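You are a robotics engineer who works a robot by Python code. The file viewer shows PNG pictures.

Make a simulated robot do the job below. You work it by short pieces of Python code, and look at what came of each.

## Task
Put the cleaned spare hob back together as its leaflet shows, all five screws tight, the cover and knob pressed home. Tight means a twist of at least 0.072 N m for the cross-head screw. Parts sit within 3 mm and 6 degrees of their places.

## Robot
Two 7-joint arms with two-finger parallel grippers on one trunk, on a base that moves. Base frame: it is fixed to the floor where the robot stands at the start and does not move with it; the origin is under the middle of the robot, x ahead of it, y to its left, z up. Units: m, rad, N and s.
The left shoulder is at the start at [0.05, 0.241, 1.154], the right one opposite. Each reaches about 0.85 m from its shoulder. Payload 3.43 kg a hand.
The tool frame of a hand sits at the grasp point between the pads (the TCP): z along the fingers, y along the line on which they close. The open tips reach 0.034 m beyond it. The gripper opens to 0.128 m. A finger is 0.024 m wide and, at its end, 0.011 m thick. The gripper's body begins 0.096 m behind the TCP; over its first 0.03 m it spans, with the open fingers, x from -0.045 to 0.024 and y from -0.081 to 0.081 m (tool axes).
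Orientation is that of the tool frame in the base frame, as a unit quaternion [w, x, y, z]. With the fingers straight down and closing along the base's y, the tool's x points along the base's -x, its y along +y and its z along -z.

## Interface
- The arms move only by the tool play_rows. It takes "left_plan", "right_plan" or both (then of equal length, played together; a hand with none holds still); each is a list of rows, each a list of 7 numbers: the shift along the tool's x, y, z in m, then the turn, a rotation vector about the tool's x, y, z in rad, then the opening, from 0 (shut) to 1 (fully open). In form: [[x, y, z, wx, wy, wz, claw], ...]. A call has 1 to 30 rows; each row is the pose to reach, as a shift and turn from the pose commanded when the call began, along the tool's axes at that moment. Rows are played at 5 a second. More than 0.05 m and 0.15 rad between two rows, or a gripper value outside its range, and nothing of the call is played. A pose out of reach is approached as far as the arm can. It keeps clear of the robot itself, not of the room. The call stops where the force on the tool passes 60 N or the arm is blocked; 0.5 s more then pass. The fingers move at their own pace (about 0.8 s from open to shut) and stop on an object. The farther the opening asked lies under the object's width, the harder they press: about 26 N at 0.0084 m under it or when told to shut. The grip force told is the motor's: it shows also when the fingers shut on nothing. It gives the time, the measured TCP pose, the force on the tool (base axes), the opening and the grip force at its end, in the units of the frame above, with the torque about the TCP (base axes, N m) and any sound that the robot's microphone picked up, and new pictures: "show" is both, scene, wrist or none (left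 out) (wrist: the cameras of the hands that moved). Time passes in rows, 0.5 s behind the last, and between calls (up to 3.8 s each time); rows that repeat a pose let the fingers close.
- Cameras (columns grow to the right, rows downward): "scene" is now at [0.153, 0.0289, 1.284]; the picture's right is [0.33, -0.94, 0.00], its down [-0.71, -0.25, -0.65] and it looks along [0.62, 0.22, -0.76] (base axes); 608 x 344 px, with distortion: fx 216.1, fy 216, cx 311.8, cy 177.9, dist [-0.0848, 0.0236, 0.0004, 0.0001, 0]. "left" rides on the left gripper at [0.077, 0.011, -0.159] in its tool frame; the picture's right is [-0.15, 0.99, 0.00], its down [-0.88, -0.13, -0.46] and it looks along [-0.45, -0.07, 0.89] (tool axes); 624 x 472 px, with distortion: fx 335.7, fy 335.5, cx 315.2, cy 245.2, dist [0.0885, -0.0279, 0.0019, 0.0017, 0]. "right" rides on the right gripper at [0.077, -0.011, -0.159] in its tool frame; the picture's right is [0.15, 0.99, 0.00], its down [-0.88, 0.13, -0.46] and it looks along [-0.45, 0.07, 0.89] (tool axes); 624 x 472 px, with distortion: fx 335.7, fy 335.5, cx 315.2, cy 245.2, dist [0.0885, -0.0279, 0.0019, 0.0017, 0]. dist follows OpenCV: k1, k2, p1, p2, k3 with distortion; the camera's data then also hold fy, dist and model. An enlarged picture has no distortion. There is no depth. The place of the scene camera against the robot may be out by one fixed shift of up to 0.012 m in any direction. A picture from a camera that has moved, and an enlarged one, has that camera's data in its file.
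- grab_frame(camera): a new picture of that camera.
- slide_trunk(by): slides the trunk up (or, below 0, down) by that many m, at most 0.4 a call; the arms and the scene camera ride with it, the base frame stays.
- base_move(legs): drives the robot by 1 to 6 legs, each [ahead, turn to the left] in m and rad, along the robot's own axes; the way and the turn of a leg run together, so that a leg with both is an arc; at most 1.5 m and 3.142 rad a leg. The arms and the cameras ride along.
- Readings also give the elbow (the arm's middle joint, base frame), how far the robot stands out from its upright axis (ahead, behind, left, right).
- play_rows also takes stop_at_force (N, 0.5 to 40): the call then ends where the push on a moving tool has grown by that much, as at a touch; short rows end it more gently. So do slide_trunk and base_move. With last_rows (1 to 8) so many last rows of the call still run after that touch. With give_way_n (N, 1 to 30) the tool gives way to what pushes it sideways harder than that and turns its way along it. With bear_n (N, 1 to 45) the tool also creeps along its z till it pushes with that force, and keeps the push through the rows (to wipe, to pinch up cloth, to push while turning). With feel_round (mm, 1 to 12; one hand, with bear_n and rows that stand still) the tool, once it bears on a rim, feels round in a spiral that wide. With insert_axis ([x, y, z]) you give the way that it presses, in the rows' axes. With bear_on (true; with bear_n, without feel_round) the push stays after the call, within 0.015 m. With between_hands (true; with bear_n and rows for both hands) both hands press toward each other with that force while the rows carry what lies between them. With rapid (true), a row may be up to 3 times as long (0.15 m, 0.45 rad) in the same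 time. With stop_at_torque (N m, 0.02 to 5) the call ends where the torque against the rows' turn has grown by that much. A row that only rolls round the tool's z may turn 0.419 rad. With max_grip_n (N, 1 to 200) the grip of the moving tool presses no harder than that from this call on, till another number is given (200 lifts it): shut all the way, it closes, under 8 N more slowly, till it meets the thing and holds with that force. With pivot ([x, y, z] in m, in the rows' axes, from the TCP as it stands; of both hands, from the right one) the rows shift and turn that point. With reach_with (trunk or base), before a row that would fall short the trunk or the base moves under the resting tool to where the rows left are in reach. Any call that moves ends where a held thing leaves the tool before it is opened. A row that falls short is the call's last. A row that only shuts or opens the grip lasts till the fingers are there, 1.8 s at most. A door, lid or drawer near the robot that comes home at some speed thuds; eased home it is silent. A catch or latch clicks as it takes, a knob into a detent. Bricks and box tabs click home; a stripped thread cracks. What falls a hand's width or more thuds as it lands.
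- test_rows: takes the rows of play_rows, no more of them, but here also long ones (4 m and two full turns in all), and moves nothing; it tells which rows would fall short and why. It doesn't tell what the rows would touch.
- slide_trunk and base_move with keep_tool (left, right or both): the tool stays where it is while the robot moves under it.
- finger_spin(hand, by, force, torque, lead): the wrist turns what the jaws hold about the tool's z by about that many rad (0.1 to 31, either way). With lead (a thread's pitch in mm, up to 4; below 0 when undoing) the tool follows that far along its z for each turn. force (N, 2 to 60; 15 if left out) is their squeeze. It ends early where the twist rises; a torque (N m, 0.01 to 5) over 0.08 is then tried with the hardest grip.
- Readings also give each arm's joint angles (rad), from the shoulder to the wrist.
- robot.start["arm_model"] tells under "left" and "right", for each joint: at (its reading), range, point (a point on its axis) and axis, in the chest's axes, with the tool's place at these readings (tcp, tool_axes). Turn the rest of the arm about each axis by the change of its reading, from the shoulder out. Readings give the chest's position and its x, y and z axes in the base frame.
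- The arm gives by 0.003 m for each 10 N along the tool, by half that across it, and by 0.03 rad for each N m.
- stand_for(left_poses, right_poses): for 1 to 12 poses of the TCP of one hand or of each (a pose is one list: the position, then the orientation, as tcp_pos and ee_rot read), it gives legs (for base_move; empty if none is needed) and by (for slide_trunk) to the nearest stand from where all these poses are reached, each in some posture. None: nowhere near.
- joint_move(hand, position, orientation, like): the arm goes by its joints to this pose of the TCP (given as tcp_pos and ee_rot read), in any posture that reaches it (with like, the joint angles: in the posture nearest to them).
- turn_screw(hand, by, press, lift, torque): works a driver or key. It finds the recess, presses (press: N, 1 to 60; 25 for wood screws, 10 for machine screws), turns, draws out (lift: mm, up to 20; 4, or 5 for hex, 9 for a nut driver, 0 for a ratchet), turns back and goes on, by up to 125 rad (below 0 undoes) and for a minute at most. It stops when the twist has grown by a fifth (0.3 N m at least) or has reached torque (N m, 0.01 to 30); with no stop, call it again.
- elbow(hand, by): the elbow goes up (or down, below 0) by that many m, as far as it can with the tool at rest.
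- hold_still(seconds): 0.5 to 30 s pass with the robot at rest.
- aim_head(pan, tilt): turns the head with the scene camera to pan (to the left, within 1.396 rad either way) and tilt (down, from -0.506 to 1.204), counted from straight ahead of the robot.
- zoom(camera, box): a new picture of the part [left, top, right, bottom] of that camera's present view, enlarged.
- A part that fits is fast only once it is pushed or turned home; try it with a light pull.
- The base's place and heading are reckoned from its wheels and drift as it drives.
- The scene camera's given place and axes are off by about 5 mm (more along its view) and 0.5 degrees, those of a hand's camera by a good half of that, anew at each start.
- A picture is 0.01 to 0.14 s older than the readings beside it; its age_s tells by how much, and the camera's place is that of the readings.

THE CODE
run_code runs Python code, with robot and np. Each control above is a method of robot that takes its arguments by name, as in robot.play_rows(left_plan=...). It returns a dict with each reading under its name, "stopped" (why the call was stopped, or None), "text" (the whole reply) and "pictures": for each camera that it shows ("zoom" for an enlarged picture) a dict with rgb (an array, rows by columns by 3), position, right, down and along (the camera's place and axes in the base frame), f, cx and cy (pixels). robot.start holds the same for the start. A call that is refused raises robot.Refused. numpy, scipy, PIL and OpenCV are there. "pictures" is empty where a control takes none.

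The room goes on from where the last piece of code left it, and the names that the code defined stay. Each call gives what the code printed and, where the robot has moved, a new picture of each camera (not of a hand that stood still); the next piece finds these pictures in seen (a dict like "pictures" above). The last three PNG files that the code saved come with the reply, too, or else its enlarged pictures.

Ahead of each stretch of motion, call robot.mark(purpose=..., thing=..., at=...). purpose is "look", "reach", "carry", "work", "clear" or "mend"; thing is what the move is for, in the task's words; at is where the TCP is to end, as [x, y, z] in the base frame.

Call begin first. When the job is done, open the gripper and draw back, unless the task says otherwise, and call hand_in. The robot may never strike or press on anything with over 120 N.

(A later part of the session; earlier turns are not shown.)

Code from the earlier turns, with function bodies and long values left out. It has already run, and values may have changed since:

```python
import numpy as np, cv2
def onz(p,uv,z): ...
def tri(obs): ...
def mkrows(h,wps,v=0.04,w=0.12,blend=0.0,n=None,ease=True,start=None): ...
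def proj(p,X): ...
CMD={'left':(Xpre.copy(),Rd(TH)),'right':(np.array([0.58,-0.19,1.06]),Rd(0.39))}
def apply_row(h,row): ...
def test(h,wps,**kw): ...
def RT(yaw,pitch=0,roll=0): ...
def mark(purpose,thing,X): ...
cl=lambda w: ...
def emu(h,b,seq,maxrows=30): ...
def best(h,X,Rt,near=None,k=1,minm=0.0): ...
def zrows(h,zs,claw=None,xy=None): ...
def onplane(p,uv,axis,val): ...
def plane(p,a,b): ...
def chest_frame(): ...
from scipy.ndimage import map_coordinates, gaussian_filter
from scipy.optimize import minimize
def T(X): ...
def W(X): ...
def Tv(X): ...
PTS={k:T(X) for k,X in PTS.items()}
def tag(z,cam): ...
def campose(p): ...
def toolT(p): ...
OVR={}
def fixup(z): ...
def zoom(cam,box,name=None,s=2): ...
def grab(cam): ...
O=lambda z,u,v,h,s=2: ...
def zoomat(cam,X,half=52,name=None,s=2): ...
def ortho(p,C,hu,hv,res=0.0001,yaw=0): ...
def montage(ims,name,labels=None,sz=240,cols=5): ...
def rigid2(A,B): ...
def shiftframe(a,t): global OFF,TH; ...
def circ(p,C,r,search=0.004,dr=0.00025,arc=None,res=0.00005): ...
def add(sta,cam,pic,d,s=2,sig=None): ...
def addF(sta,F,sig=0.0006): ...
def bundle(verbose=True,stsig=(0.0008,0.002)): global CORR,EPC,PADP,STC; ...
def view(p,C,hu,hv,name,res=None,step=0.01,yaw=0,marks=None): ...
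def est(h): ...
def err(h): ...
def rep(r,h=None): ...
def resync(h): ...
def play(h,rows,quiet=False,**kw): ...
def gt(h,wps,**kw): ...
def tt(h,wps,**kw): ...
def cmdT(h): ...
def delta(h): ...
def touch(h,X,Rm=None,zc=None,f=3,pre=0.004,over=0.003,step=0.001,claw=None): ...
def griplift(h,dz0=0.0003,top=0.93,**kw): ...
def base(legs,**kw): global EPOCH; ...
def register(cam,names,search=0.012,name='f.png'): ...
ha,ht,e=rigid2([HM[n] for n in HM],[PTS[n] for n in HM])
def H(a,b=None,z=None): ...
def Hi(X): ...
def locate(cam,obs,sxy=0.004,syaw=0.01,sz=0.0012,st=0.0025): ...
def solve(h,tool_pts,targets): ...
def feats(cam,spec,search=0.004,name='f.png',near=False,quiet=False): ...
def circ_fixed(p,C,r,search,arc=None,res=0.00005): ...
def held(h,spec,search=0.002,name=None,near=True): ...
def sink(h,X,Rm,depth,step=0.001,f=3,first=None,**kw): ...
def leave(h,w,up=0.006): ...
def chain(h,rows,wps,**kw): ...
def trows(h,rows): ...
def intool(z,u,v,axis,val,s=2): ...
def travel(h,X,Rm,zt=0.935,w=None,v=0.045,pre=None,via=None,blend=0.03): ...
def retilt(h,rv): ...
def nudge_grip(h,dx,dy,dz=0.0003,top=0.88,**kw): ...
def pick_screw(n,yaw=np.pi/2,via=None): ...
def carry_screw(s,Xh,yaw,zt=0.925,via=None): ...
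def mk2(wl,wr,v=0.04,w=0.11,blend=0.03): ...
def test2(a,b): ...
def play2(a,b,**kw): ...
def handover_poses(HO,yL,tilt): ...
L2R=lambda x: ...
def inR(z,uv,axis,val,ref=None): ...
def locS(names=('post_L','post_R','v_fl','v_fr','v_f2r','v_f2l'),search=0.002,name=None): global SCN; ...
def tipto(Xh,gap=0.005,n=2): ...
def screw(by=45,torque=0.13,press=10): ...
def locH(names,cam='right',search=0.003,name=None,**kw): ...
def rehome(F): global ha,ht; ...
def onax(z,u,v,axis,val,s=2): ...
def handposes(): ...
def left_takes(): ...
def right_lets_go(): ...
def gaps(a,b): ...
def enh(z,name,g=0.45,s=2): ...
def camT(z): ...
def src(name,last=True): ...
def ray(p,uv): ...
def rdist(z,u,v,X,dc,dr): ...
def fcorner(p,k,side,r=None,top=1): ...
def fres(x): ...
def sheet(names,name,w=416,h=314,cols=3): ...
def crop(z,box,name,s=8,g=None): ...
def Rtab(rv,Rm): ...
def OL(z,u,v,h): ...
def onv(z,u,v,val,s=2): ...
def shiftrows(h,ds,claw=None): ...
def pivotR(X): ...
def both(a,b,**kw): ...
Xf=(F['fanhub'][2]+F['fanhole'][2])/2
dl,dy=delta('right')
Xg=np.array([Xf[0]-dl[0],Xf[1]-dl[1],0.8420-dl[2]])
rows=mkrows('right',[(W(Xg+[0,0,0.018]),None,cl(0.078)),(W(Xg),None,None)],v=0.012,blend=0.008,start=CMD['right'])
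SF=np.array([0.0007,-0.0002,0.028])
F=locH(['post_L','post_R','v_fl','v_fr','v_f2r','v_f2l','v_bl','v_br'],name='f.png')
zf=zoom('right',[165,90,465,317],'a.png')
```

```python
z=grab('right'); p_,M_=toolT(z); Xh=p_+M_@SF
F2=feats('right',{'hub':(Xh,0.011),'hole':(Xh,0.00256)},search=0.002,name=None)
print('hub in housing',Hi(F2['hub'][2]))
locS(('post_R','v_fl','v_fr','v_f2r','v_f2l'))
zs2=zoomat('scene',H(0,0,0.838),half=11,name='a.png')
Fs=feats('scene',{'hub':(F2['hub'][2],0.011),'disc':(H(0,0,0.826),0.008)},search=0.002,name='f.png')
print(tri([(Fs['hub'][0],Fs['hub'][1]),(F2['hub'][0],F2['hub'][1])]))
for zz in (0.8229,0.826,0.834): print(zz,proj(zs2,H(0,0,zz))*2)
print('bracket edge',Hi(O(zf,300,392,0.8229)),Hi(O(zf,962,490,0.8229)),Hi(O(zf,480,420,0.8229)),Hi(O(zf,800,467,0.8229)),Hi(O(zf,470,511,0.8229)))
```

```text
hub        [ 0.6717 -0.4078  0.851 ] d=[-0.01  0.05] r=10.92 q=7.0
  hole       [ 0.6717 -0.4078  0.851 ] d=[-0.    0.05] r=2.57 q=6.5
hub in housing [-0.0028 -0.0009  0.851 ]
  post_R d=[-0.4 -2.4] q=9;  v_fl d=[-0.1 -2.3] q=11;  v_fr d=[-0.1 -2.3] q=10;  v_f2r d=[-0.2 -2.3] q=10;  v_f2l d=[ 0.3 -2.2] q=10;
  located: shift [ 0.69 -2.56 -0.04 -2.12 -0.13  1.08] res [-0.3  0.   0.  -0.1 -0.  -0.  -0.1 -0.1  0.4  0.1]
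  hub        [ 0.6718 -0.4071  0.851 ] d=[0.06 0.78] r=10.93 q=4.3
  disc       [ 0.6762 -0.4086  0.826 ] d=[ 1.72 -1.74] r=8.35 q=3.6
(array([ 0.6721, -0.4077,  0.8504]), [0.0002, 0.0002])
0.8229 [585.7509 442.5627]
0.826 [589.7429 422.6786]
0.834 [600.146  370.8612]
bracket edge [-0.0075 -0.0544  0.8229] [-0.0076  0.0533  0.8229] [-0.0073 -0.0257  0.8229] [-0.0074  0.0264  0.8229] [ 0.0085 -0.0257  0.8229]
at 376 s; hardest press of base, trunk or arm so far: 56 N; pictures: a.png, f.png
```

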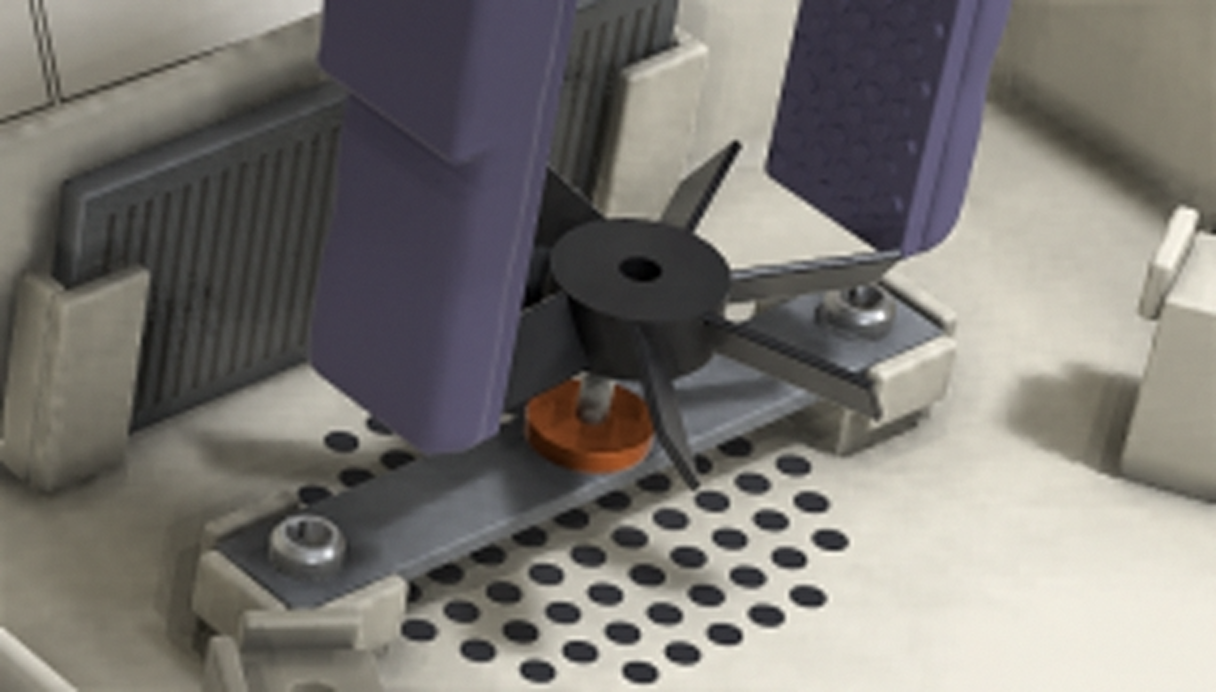

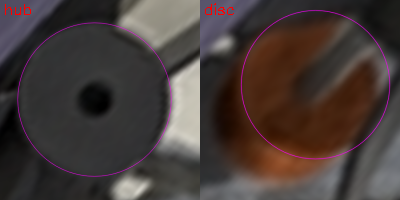

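```python
z=grab('right'); p_,M_=toolT(z); SF=M_.T@(onz(F2['hub'][0],F2['hub'][1],0.8502)-p_); print(SF)
PIN=(0.0005,-0.0005)
def aim(tool_pt,target):
    z=grab('right'); p,M=toolT(z); A=p+M@np.array(tool_pt); mv=np.array(target)-A; print('  off mm',(mv*1000).round(2)); mv[2]=0; return cmdT('right')+mv
X=aim(SF,H(*PIN,0.836))
r=gt('right',[(X+[0,0,-0.002],None),(X+[0,0,-0.0045],None)],n=2,ease=False)
F=locH(['post_L','post_R','v_fl','v_fr','v_f2r'])
X=aim(SF,H(*PIN,0.836))
r=sink('right',X,None,0.013,f=2.5)
zs2=zoomat('scene',H(0,0,0.838),half=14,name='a.png')
```

```text
[ 0.0004 -0.0001  0.0288]
  off mm [  2.96   0.5  -14.2 ]
right F [-0.2  0.3  0.7] M [-0.03 -0.04  0.01] w 0.064 g 11.6
  t 376.6 | hardest press of base, trunk or arm so far: 56 N / stops so far: 1
  right at [ 0.6763 -0.4066  0.8749] ypr [ 0.068 -0.001 -0.   ] err mm [-1.1 -0.3  0.4] mrad [-0.  1.  3.] q [ 1.21  1.84 -1.48  1.26  1.74 -1.36 -0.06]
 post_L [0.8 0. ]; post_R [ 0.7 -0.2]; v_fl [ 0.8 -0.1]; v_fr [ 0.8 -0.1]; v_f2r [ 0.8 -0.1];
  located: shift [-0.54  0.09 -0.23 -0.1   0.83  0.84] res [ 0.   0.2  0.1  0.4  0.2 -0.1 -0.1 -0.3 -0.2 -0.3]
  off mm [ -0.53  -0.63 -10.2 ]
right F [-0.2  0.1 -1.3] M [-0.02  0.02 -0.01] w 0.064 g 12.1
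  t 379.5 | heard: snap / hardest press of base, trunk or arm so far: 56 N / stops so far: 1 / stopped in row 12 (right hand): the force on the tool changed by as much as was asked; the commanded pose now lies on the row's line, as far along as the tool got
  right at [ 0.6754 -0.4074  0.8644] ypr [ 0.067 -0.002 -0.001] err mm [-1.5 -0.5  0. ] mrad [-2.  2.  3.] q [ 1.2   1.83 -1.5   1.26  1.75 -1.33 -0.06]
  sank to 0.8644
at 379 s; hardest press of base, trunk or arm so far: 56 N; pictures: scene, right, a.png
```

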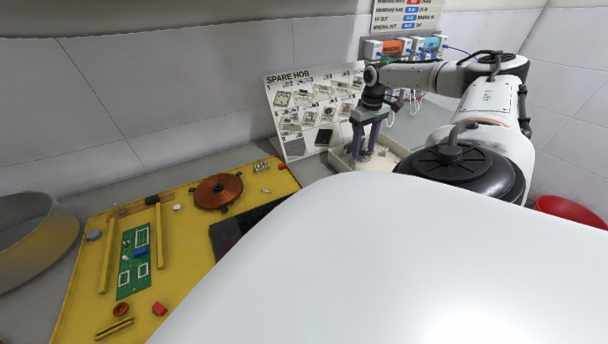

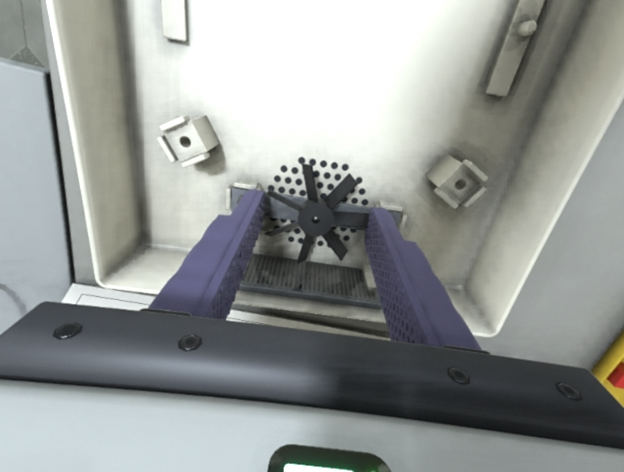

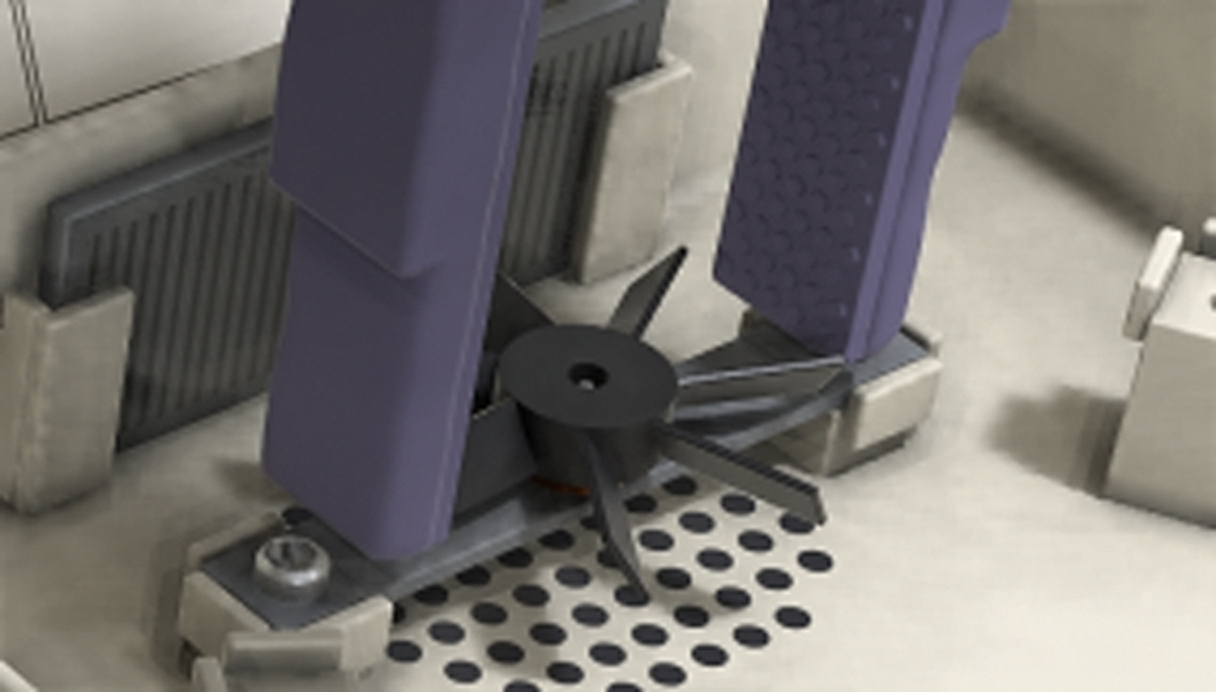

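```python
def pulltest(h,thing,steps=(0.0006,0.0012,0.0018,0.0024),f=1.8):
    z0=cmdT(h)[2]; mark('work',thing,W(cmdT(h)+[0,0,0.001]))
    r=play(h,zrows(h,[z0+d for d in steps]),stop_at_force=f); return r
r=pulltest('right','fan')
s=held('right',{'hole':(SF,0.00256),'hub':(SF,0.011)},near=False,search=0.002)
zs2=zoomat('scene',H(0,0,0.838),half=14,name='a.png')
```

```text
right F [-1.2 -0.  -0.6] M [-0.02 -0.   -0.04] w 0.064 g 11.6
  t 380.6 | hardest press of base, trunk or arm so far: 56 N / stops so far: 1 / stopped in row 3 (right hand): the force on the tool changed by as much as was asked; the commanded pose now lies on the row's line, as far along as the tool got
  right at [ 0.6755 -0.4075  0.8644] ypr [ 0.067 -0.001 -0.001] err mm [-1.4 -0.5  0. ] mrad [-1.  1.  2.] q [ 1.2   1.83 -1.5   1.26  1.75 -1.33 -0.06]
{'hole': [0.33, -0.13, 28.84], 'hub': [0.37, -0.11, 28.84]}
at 381 s; hardest press of base, trunk or arm so far: 56 N; pictures: scene, a.png
```

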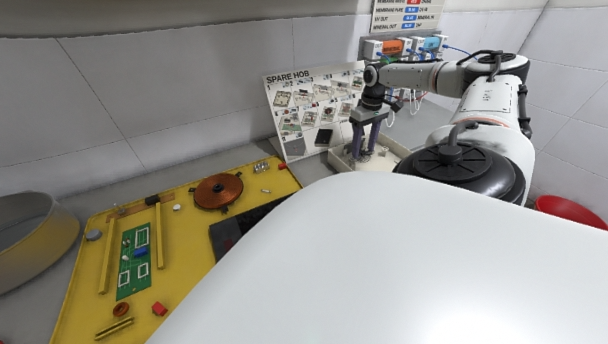

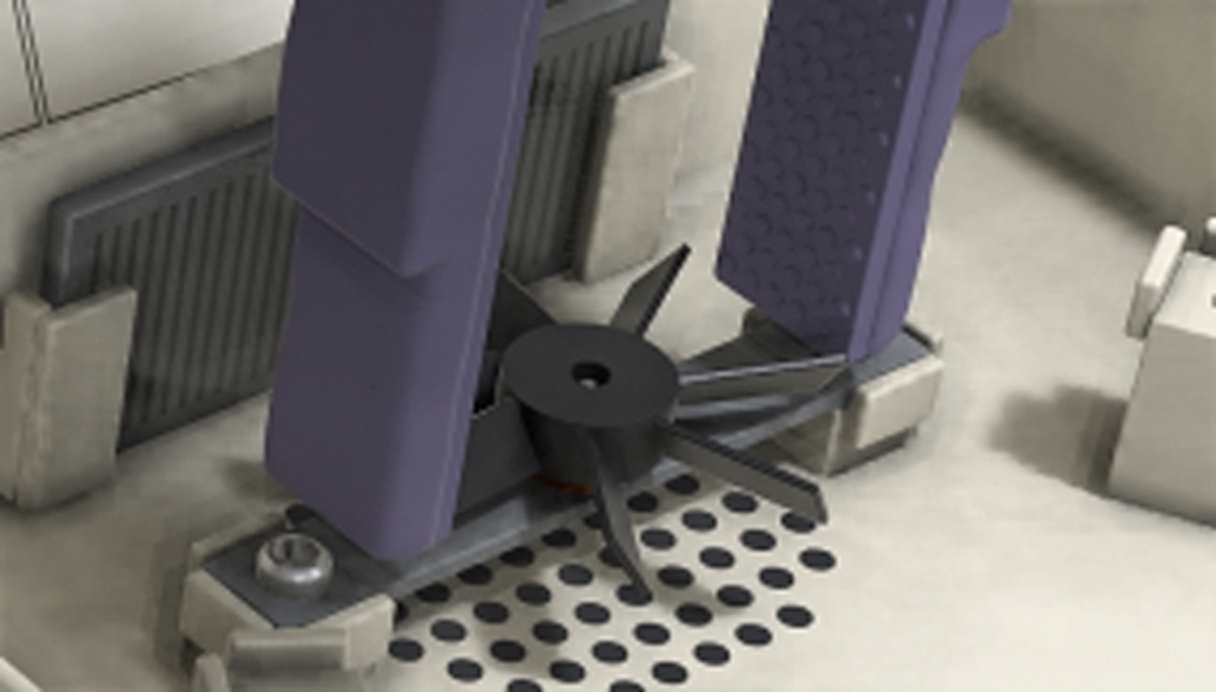

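```python
mark('clear','fan',W(cmdT('right')+[0,0,0.05]))
rehome(locH(['post_L','post_R','v_fl','v_fr','v_f2r'])) if False else None
Xm=(PTS['mbHnear']+PTS['mbHfar'])/2; print(Xm)
Xhov=np.array([Xm[0]-0.027,Xm[1],0.885])
pre=leave('right',0.072)
mark('reach','main board',W([Xhov[0],Xhov[1],0.84]))
r=travel('right',Xhov,RT(0),zt=0.93,w=0.080,pre=pre)
F=feats('right',{'mbHnear':0.0037,'mbHfar':0.0037},search=0.004,name='f.png')
zb1=zoom('right',[190,60,450,257],'a.png')
zs2=zoomat('scene',H(0,0,0.83),half=14,name='b.png')
```

```text
[0.6316 0.3211 0.8068]
21 rows: every row is in reach
right F [ 0.4 -0.7 -0.6] M [-0.01  0.02  0.02] w 0.0801 g 0.0
  t 385.8 | hardest press of base, trunk or arm so far: 56 N / stops so far: 1
  right at [0.6032 0.3223 0.8853] ypr [ 0.004 -0.001 -0.001] err mm [-1.5  1.2  0.3] mrad [-1.  1.  4.] q [ 1.4   0.2  -1.32  1.03  1.32 -1.66  1.4 ]
  mbHnear    [0.5438 0.3237 0.807 ] d=[0.32 2.52] r=3.36 q=7.8
  mbHfar     [0.7199 0.3249 0.8065] d=[0.04 3.87] r=3.60 q=6.5
at 386 s; hardest press of base, trunk or arm so far: 56 N; pictures: scene, right, f.png, a.png, b.png
```

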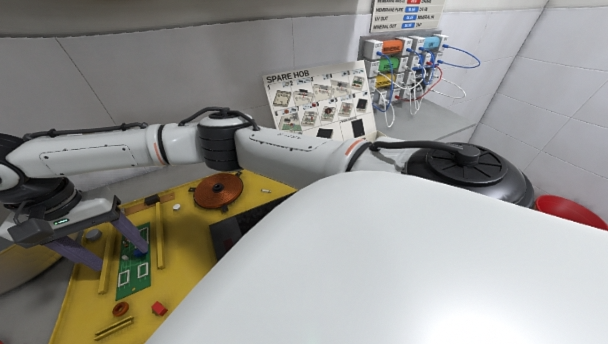

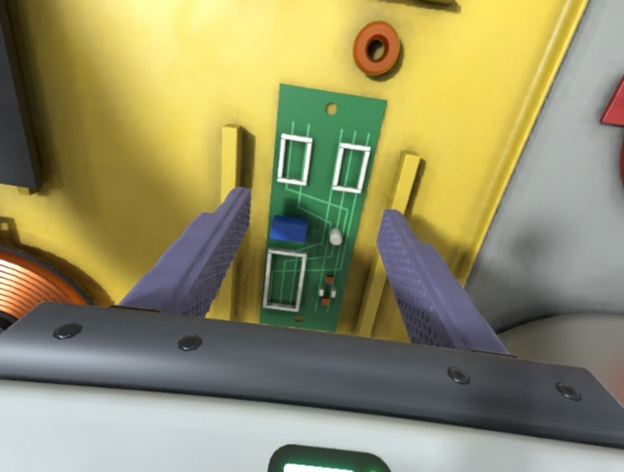

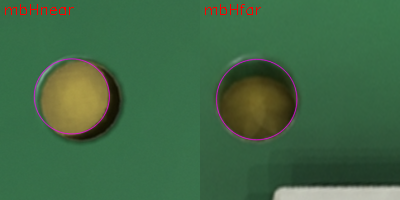

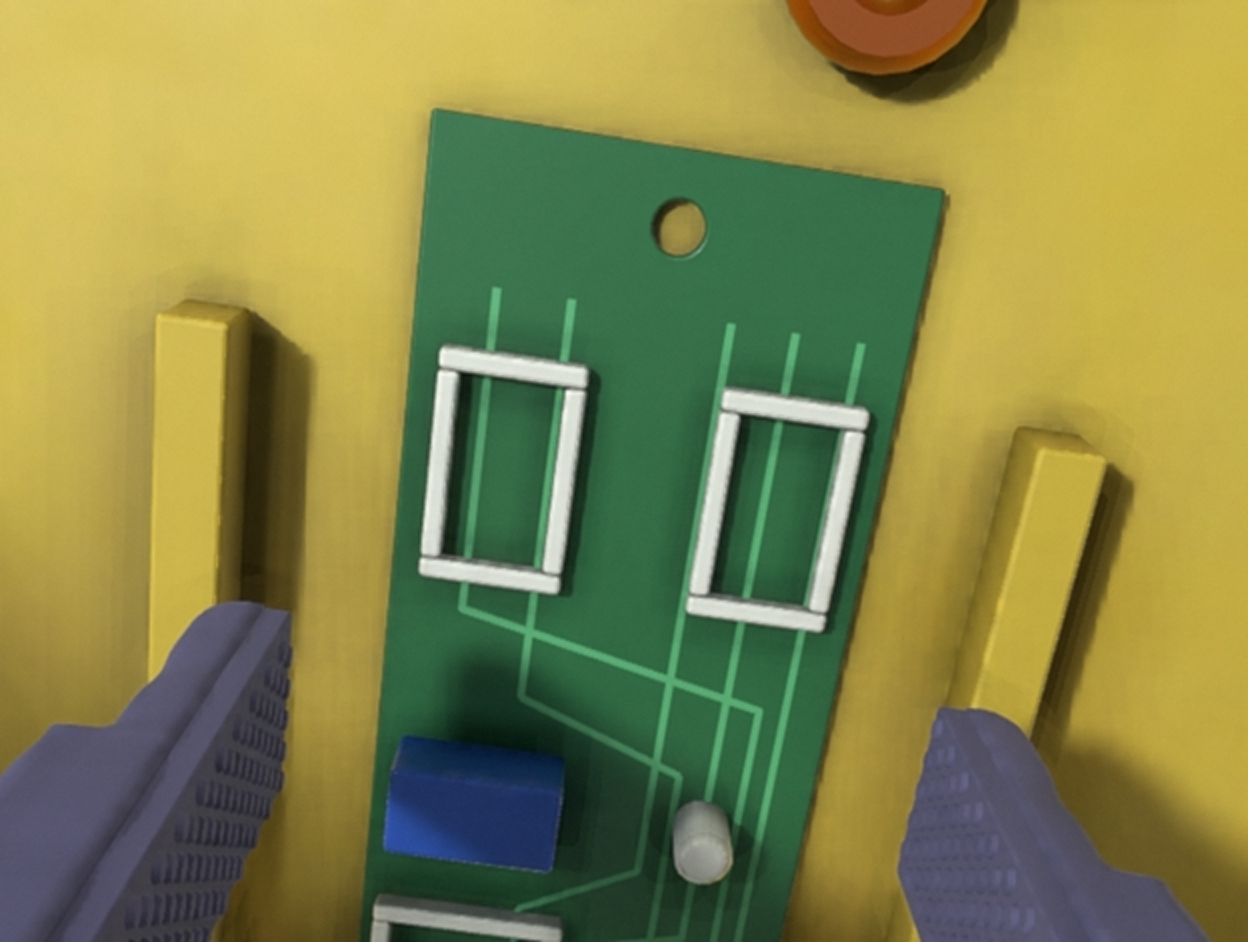

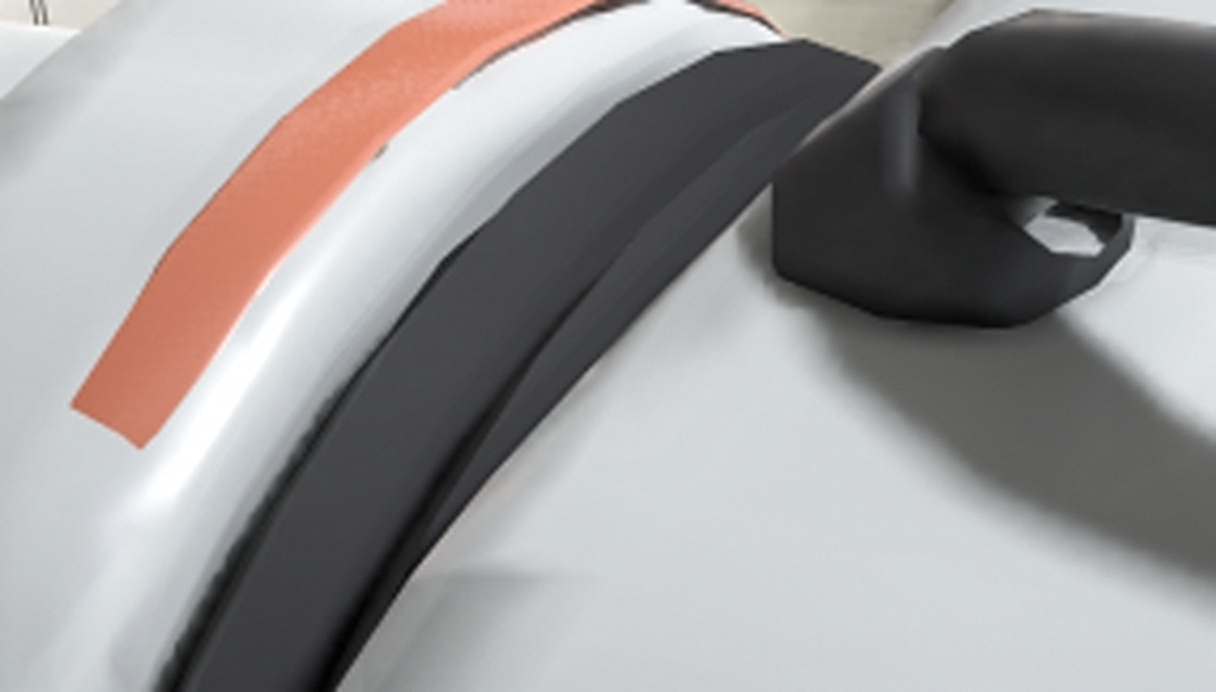

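```python
def edge(z,A,B,search=0.002,n=40,res=0.00005,sign=None,pw=None):
    "straight edge near A-B (table, on their height): returns refined end points"
    A=np.array(A,float);B=np.array(B,float); d=(B-A); L=np.linalg.norm(d[:2]); d=d/np.linalg.norm(d); nn=np.array([-d[1],d[0],0]); nn/=np.linalg.norm(nn)
    ts=np.linspace(0,1,n); os_=np.arange(-search,search,res)
    X=(A+(B-A)*ts[:,None])[:,None,:]+os_[None,:,None]*nn; uv=proj(z,X.reshape(-1,3)).reshape(n,-1,2)
    im=gaussian_filter(z['rgb'].astype(float),(0.7,0.7,0)); I=np.stack([map_coordinates(im[...,k],[uv[...,1],uv[...,0]],order=1,mode='nearest') for k in range(3)],-1)
    G=np.gradient(I,axis=1); g=np.linalg.norm(G,axis=-1) if sign is None else np.maximum(0,sign*G.sum(-1))
    g=np.sqrt(g); m=len(os_); best=(-1,0,0)
    for i in range(0,m,2):
        for j in range(0,m,2):
            s=g[np.arange(n),np.round(i+(j-i)*ts).astype(int)].mean()
            if s>best[0]: best=(s,i,j)
    f=lambda y:-map_coordinates(g,[np.arange(n),y[0]+(y[1]-y[0])*ts],order=1,mode='nearest').mean()
    y=minimize(f,best[1:],method='Nelder-Mead').x; o=os_[0]+y*res
    return A+o[0]*nn,B+o[1]*nn
eL=edge(zb1,O(zb1,430,130,0.807),O(zb1,367,880,0.807)); eR=edge(zb1,O(zb1,940,210,0.807),O(zb1,795,900,0.807)); eN=edge(zb1,O(zb1,450,111,0.807),O(zb1,930,188,0.807))
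print(eL,eR,eN)
yawb=np.mean([np.arctan2(e[1][1]-e[0][1],e[1][0]-e[0][0]) for e in (eL,eR)]); print('yaw',yawb, 'width',eR[0][1]-eL[0][1],eR[1][1]-eL[1][1])
vc=np.mean([np.interp(0.6045,[e[0][0],e[1][0]],[e[0][1],e[1][1]]) for e in (eL,eR)]); dl,dy=delta('right'); print(vc,dl,dy)
print('rails',O(zb1,228,322,0.817),O(zb1,1037,448,0.817))
Xg=np.array([0.6047-dl[0],vc-dl[1],0.8385-dl[2]])
Rg=RT(yawb-dy)
r=gt('right',[(Xg+[0,0,0.02],Rg,0.078),(Xg+[0,0,0.008],None)],v=0.02,blend=0.008,stop_at_force=4) if False else None
r=touch('right',Xg,Rg,pre=0.003,over=0.003,claw=0.078)
zb2=zoom('right',[190,60,450,257],'a.png')
```

```text
(array([0.5366, 0.288 , 0.807 ]), array([0.6495, 0.2891, 0.807 ])) (array([0.5357, 0.3585, 0.807 ]), array([0.6421, 0.3597, 0.807 ])) (array([0.5337, 0.2905, 0.807 ]), array([0.533 , 0.3555, 0.807 ]))
yaw 0.010614860237479998 width 0.07054797059634632 0.07050818677302484
0.3239651198734127 [-0.0022  0.0012  0.0004] 0.005955962099636783
rails [0.5635 0.2647 0.817 ] [0.5629 0.3763 0.817 ]
right F [ 0.4 -0.7  0.5] M [ 0.03  0.04 -0.03] w 0.0779 g 0.1
  t 389.6 | hardest press of base, trunk or arm so far: 56 N / stops so far: 1 / stopped in row 15 (right hand): the force on the tool changed by as much as was asked; the commanded pose now lies on the row's line, as far along as the tool got
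  right at [0.6054 0.3236 0.8395] ypr [ 0.004 -0.003 -0.   ] err mm [-1.5  0.8  0. ] mrad [-0.  3. -0.] q [ 1.33  0.18 -1.34  0.98  1.27 -1.59  1.36]
at 390 s; hardest press of base, trunk or arm so far: 56 N; pictures: scene, right, a.png
```

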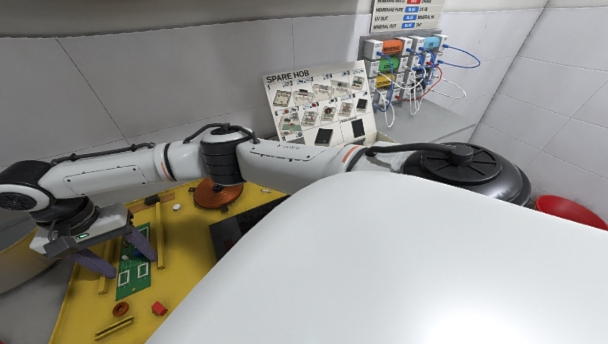

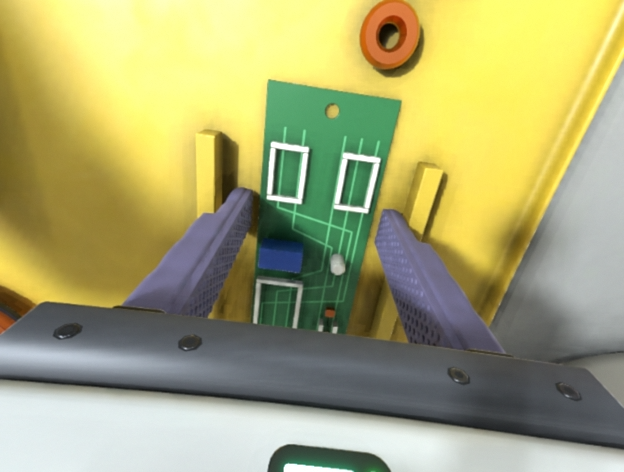

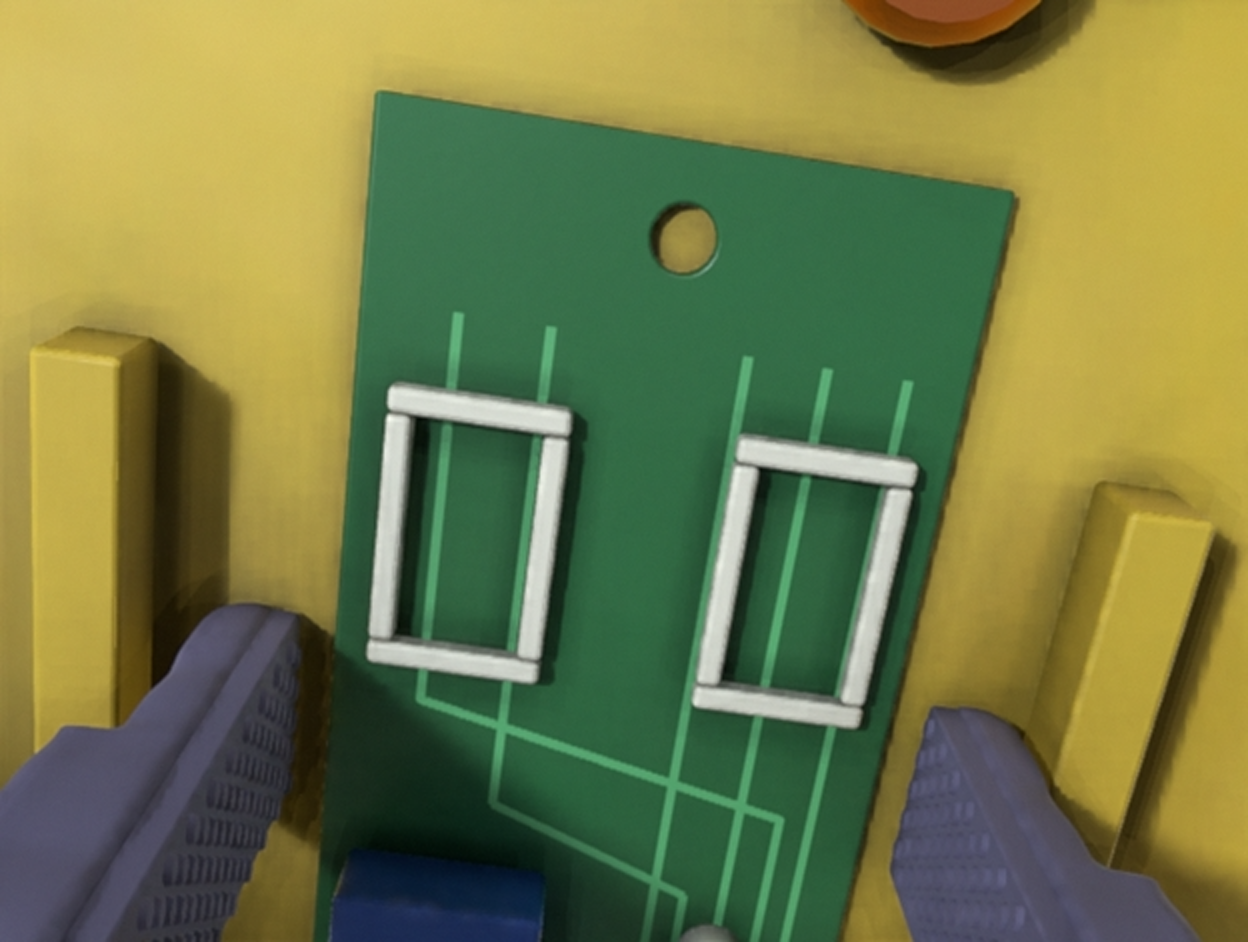

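```python
mark('carry','main board',W(H(-0.110,-0.027,0.85)))
def boardpose(zt,hx,r=0.0037,half=0.03527,x0=-0.03,x1=0.06,show=None):
    "hole and long edges of a held board, tool axes"
    z=grab('right'); p,M=toolT(z); zz=zoomat('right',p+M@[0.02,0,zt],half=130)
    E=[edge(zz,p+M@[x0,s*half,zt],p+M@[x1,s*half,zt],search=0.0015) for s in (-1,1)]; E=[[M.T@(x-p) for x in e] for e in E]
    c0=(E[0][0]+E[1][0])/2; c1=(E[0][1]+E[1][1])/2
    print('  widths',((E[1][0]-E[0][0])[1]*1000).round(2),((E[1][1]-E[0][1])[1]*1000).round(2),'centre y',(c0[1]*1000).round(2),(c1[1]*1000).round(2),'yaw mrad',round((c1[1]-c0[1])/(c1[0]-c0[0])*1000,1))
    h=held('right',{'hole':([hx,c1[1],zt],r)},near=False,name=show,search=0.002)['hole']; return h,c0,c1
z=grab('right'); p_,M_=toolT(z); print(p_)
b0=boardpose(0.0325,0.061,x0=0.018)
r=nudge_grip('right',0,0,dz=0.0,top=0.872,max_grip_n=20)
b1=boardpose(0.0325,0.061,x0=0.018,show='g.png')
zl1=zoom('left',[400,50,550,163],'b.png')
```

```text
[0.6046 0.3232 0.8394]
  widths 70.74 70.75 centre y 0.0 -0.18 yaw mrad -4.3
{'hole': [61.26, 0.24, 32.5]}
right F [-0.6 -0.5 -0.5] M [0.02 0.   0.02] w 0.0696 g 18.0
  t 391.9 | hardest press of base, trunk or arm so far: 56 N / stops so far: 1
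  right at [0.6051 0.3236 0.8707] ypr [ 0.005 -0.003 -0.001] err mm [-1.8  0.8 -1.3] mrad [-1.  3.  0.] q [ 1.37  0.19 -1.31  1.    1.29 -1.65  1.38]
  widths 70.14 70.1 centre y -0.14 -0.32 yaw mrad -4.3
{'hole': [61.72, -0.35, 32.5]}
at 392 s; hardest press of base, trunk or arm so far: 56 N; pictures: scene, right, g.png, b.png
```

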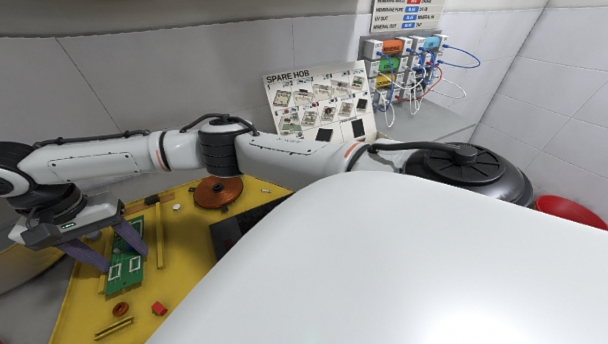

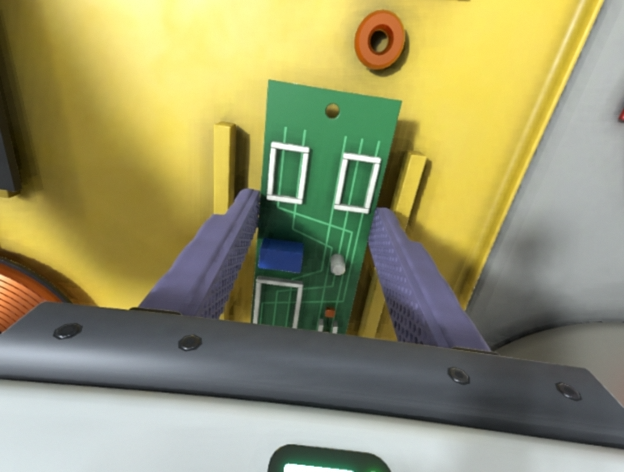

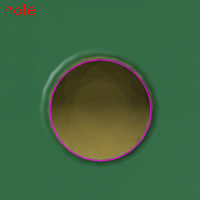

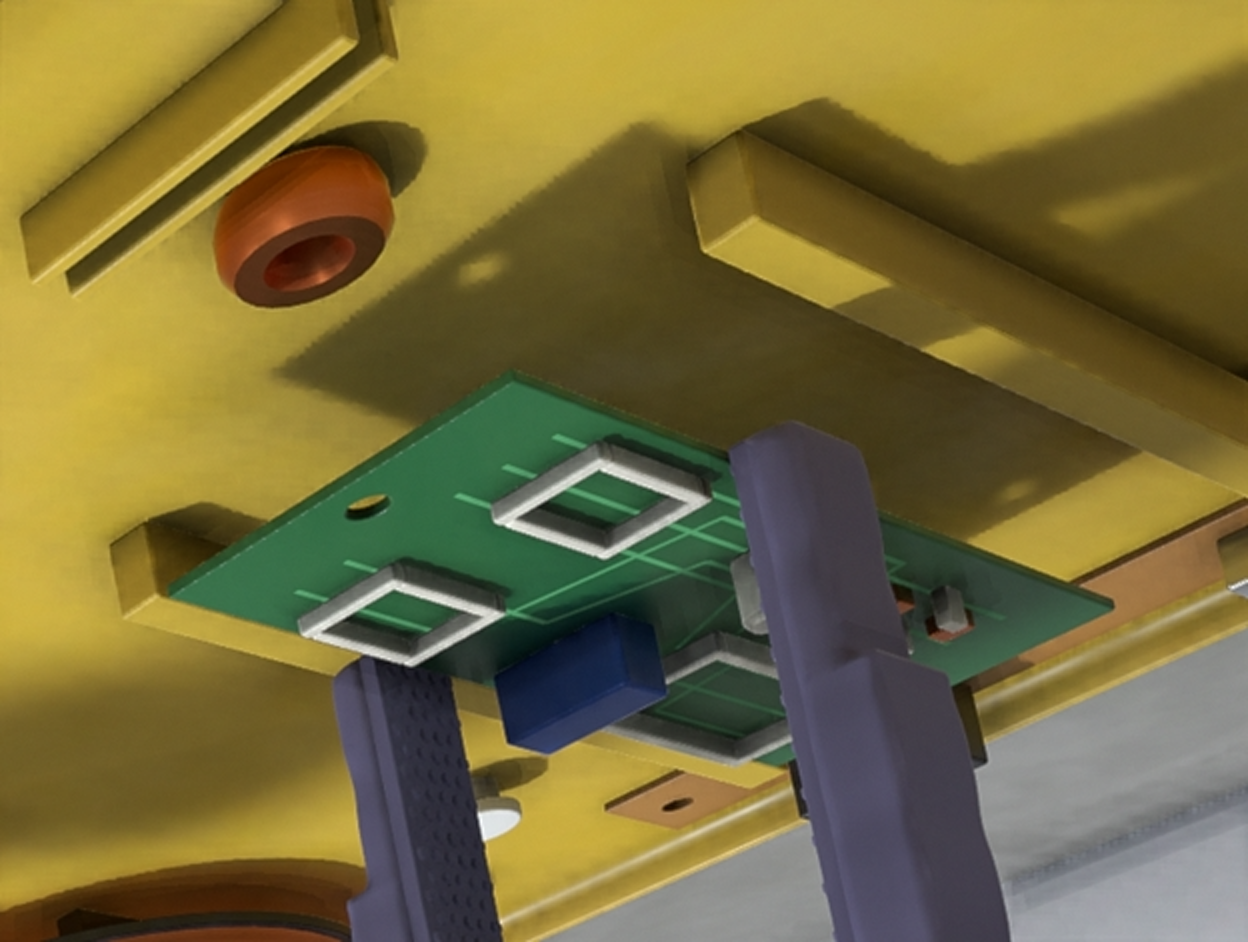

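```python
HB=np.array([0.0617,-0.00033,0.0325]); YB=-0.0043
HB2=HB-0.176*np.array([1,YB,0])
r=travel('right',H(-0.110,-0.0263,0.881),RT(ha+np.pi/2-0.004),zt=0.93)
F=locH(['post_L','post_R','post_front','v_fl','v_fr','v_f2r','v_f2l'],name='f.png')
zb3=zoom('right',[170,30,470,257],'a.png')
```

```text
20 rows: every row is in reach
right F [ 0.   0.8 -0.7] M [ 0.03  0.02 -0.01] w 0.0344 g 0.0
  t 393.7 | hardest press of base, trunk or arm so far: 56 N / stops so far: 1 / stopped in row 7 (right hand): the held thing left the tool; the commanded pose is now the measured one
  right at [0.5946 0.1445 0.9297] ypr [0.35  0.013 0.004] err mm [-0.6 -0.1 -0. ] mrad [-1. -0.  1.] q [ 1.34  0.79 -1.2   1.77  1.44 -1.8   1.18]
 post_L [-5. -5.] DROP; v_f2l [-3. -3.] DROP;
Traceback (most recent call last):
  File "code143", line 5, in <module>
    F=locH(['post_L','post_R','post_front','v_fl','v_fr','v_f2r','v_f2l'],name='f.png')
  File "code96", line 13, in locH
    _locate(cam,[(F[n][0],F[n][1],H(n)) for n in F],**kw)
    ~~~~~~~^^^^^^^^^^^^^^^^^^^^^^^^^^^^^^^^^^^^^^^^^^^^^^
  File "code58", line 16, in locate
    s=least_squares(f,np.zeros(6),x_scale=0.001,loss='soft_l1',f_scale=2); x=s.x
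  File "code58", line 14, in f
    Q=Rot.from_rotvec(x[3:]).as_matrix()@Q0; P=P0+x[:3]+Q@c[:3]; Y=(Xs-P)@(Q@Rot.from_rotvec(c[3:]).as_matrix())
                                                                    ~~^~
ValueError: operands could not be broadcast together with shapes (0,) (3,)
at 395 s; hardest press of base, trunk or arm so far: 56 N; pictures: scene, right, f.png
```

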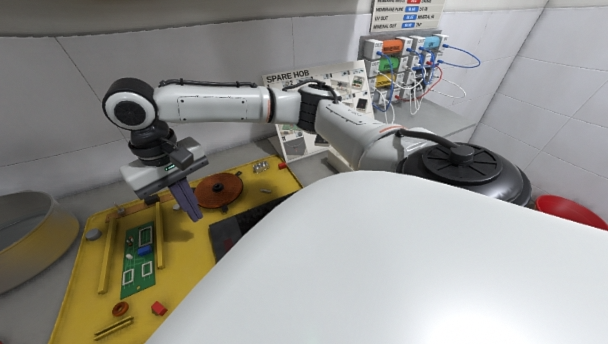

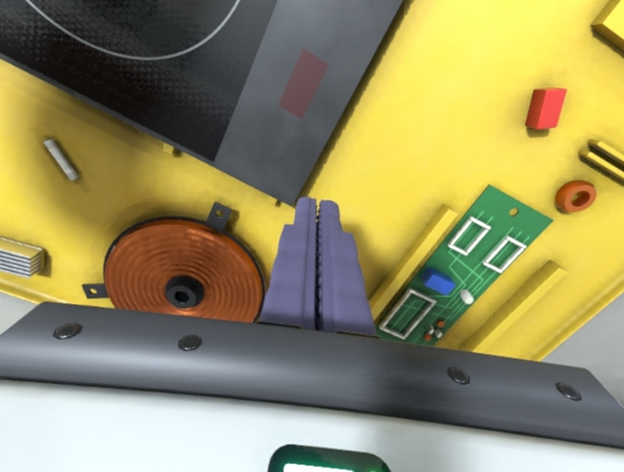

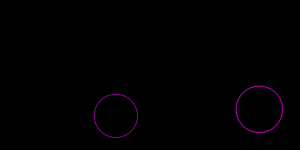

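```python
OVR.clear()
zb3=zoom('right',[360,170,590,344],'a.png')
zl1=zoom('left',[400,50,550,163],'b.png')
```

```text
at 395 s; hardest press of base, trunk or arm so far: 56 N; pictures: a.png, b.png
```

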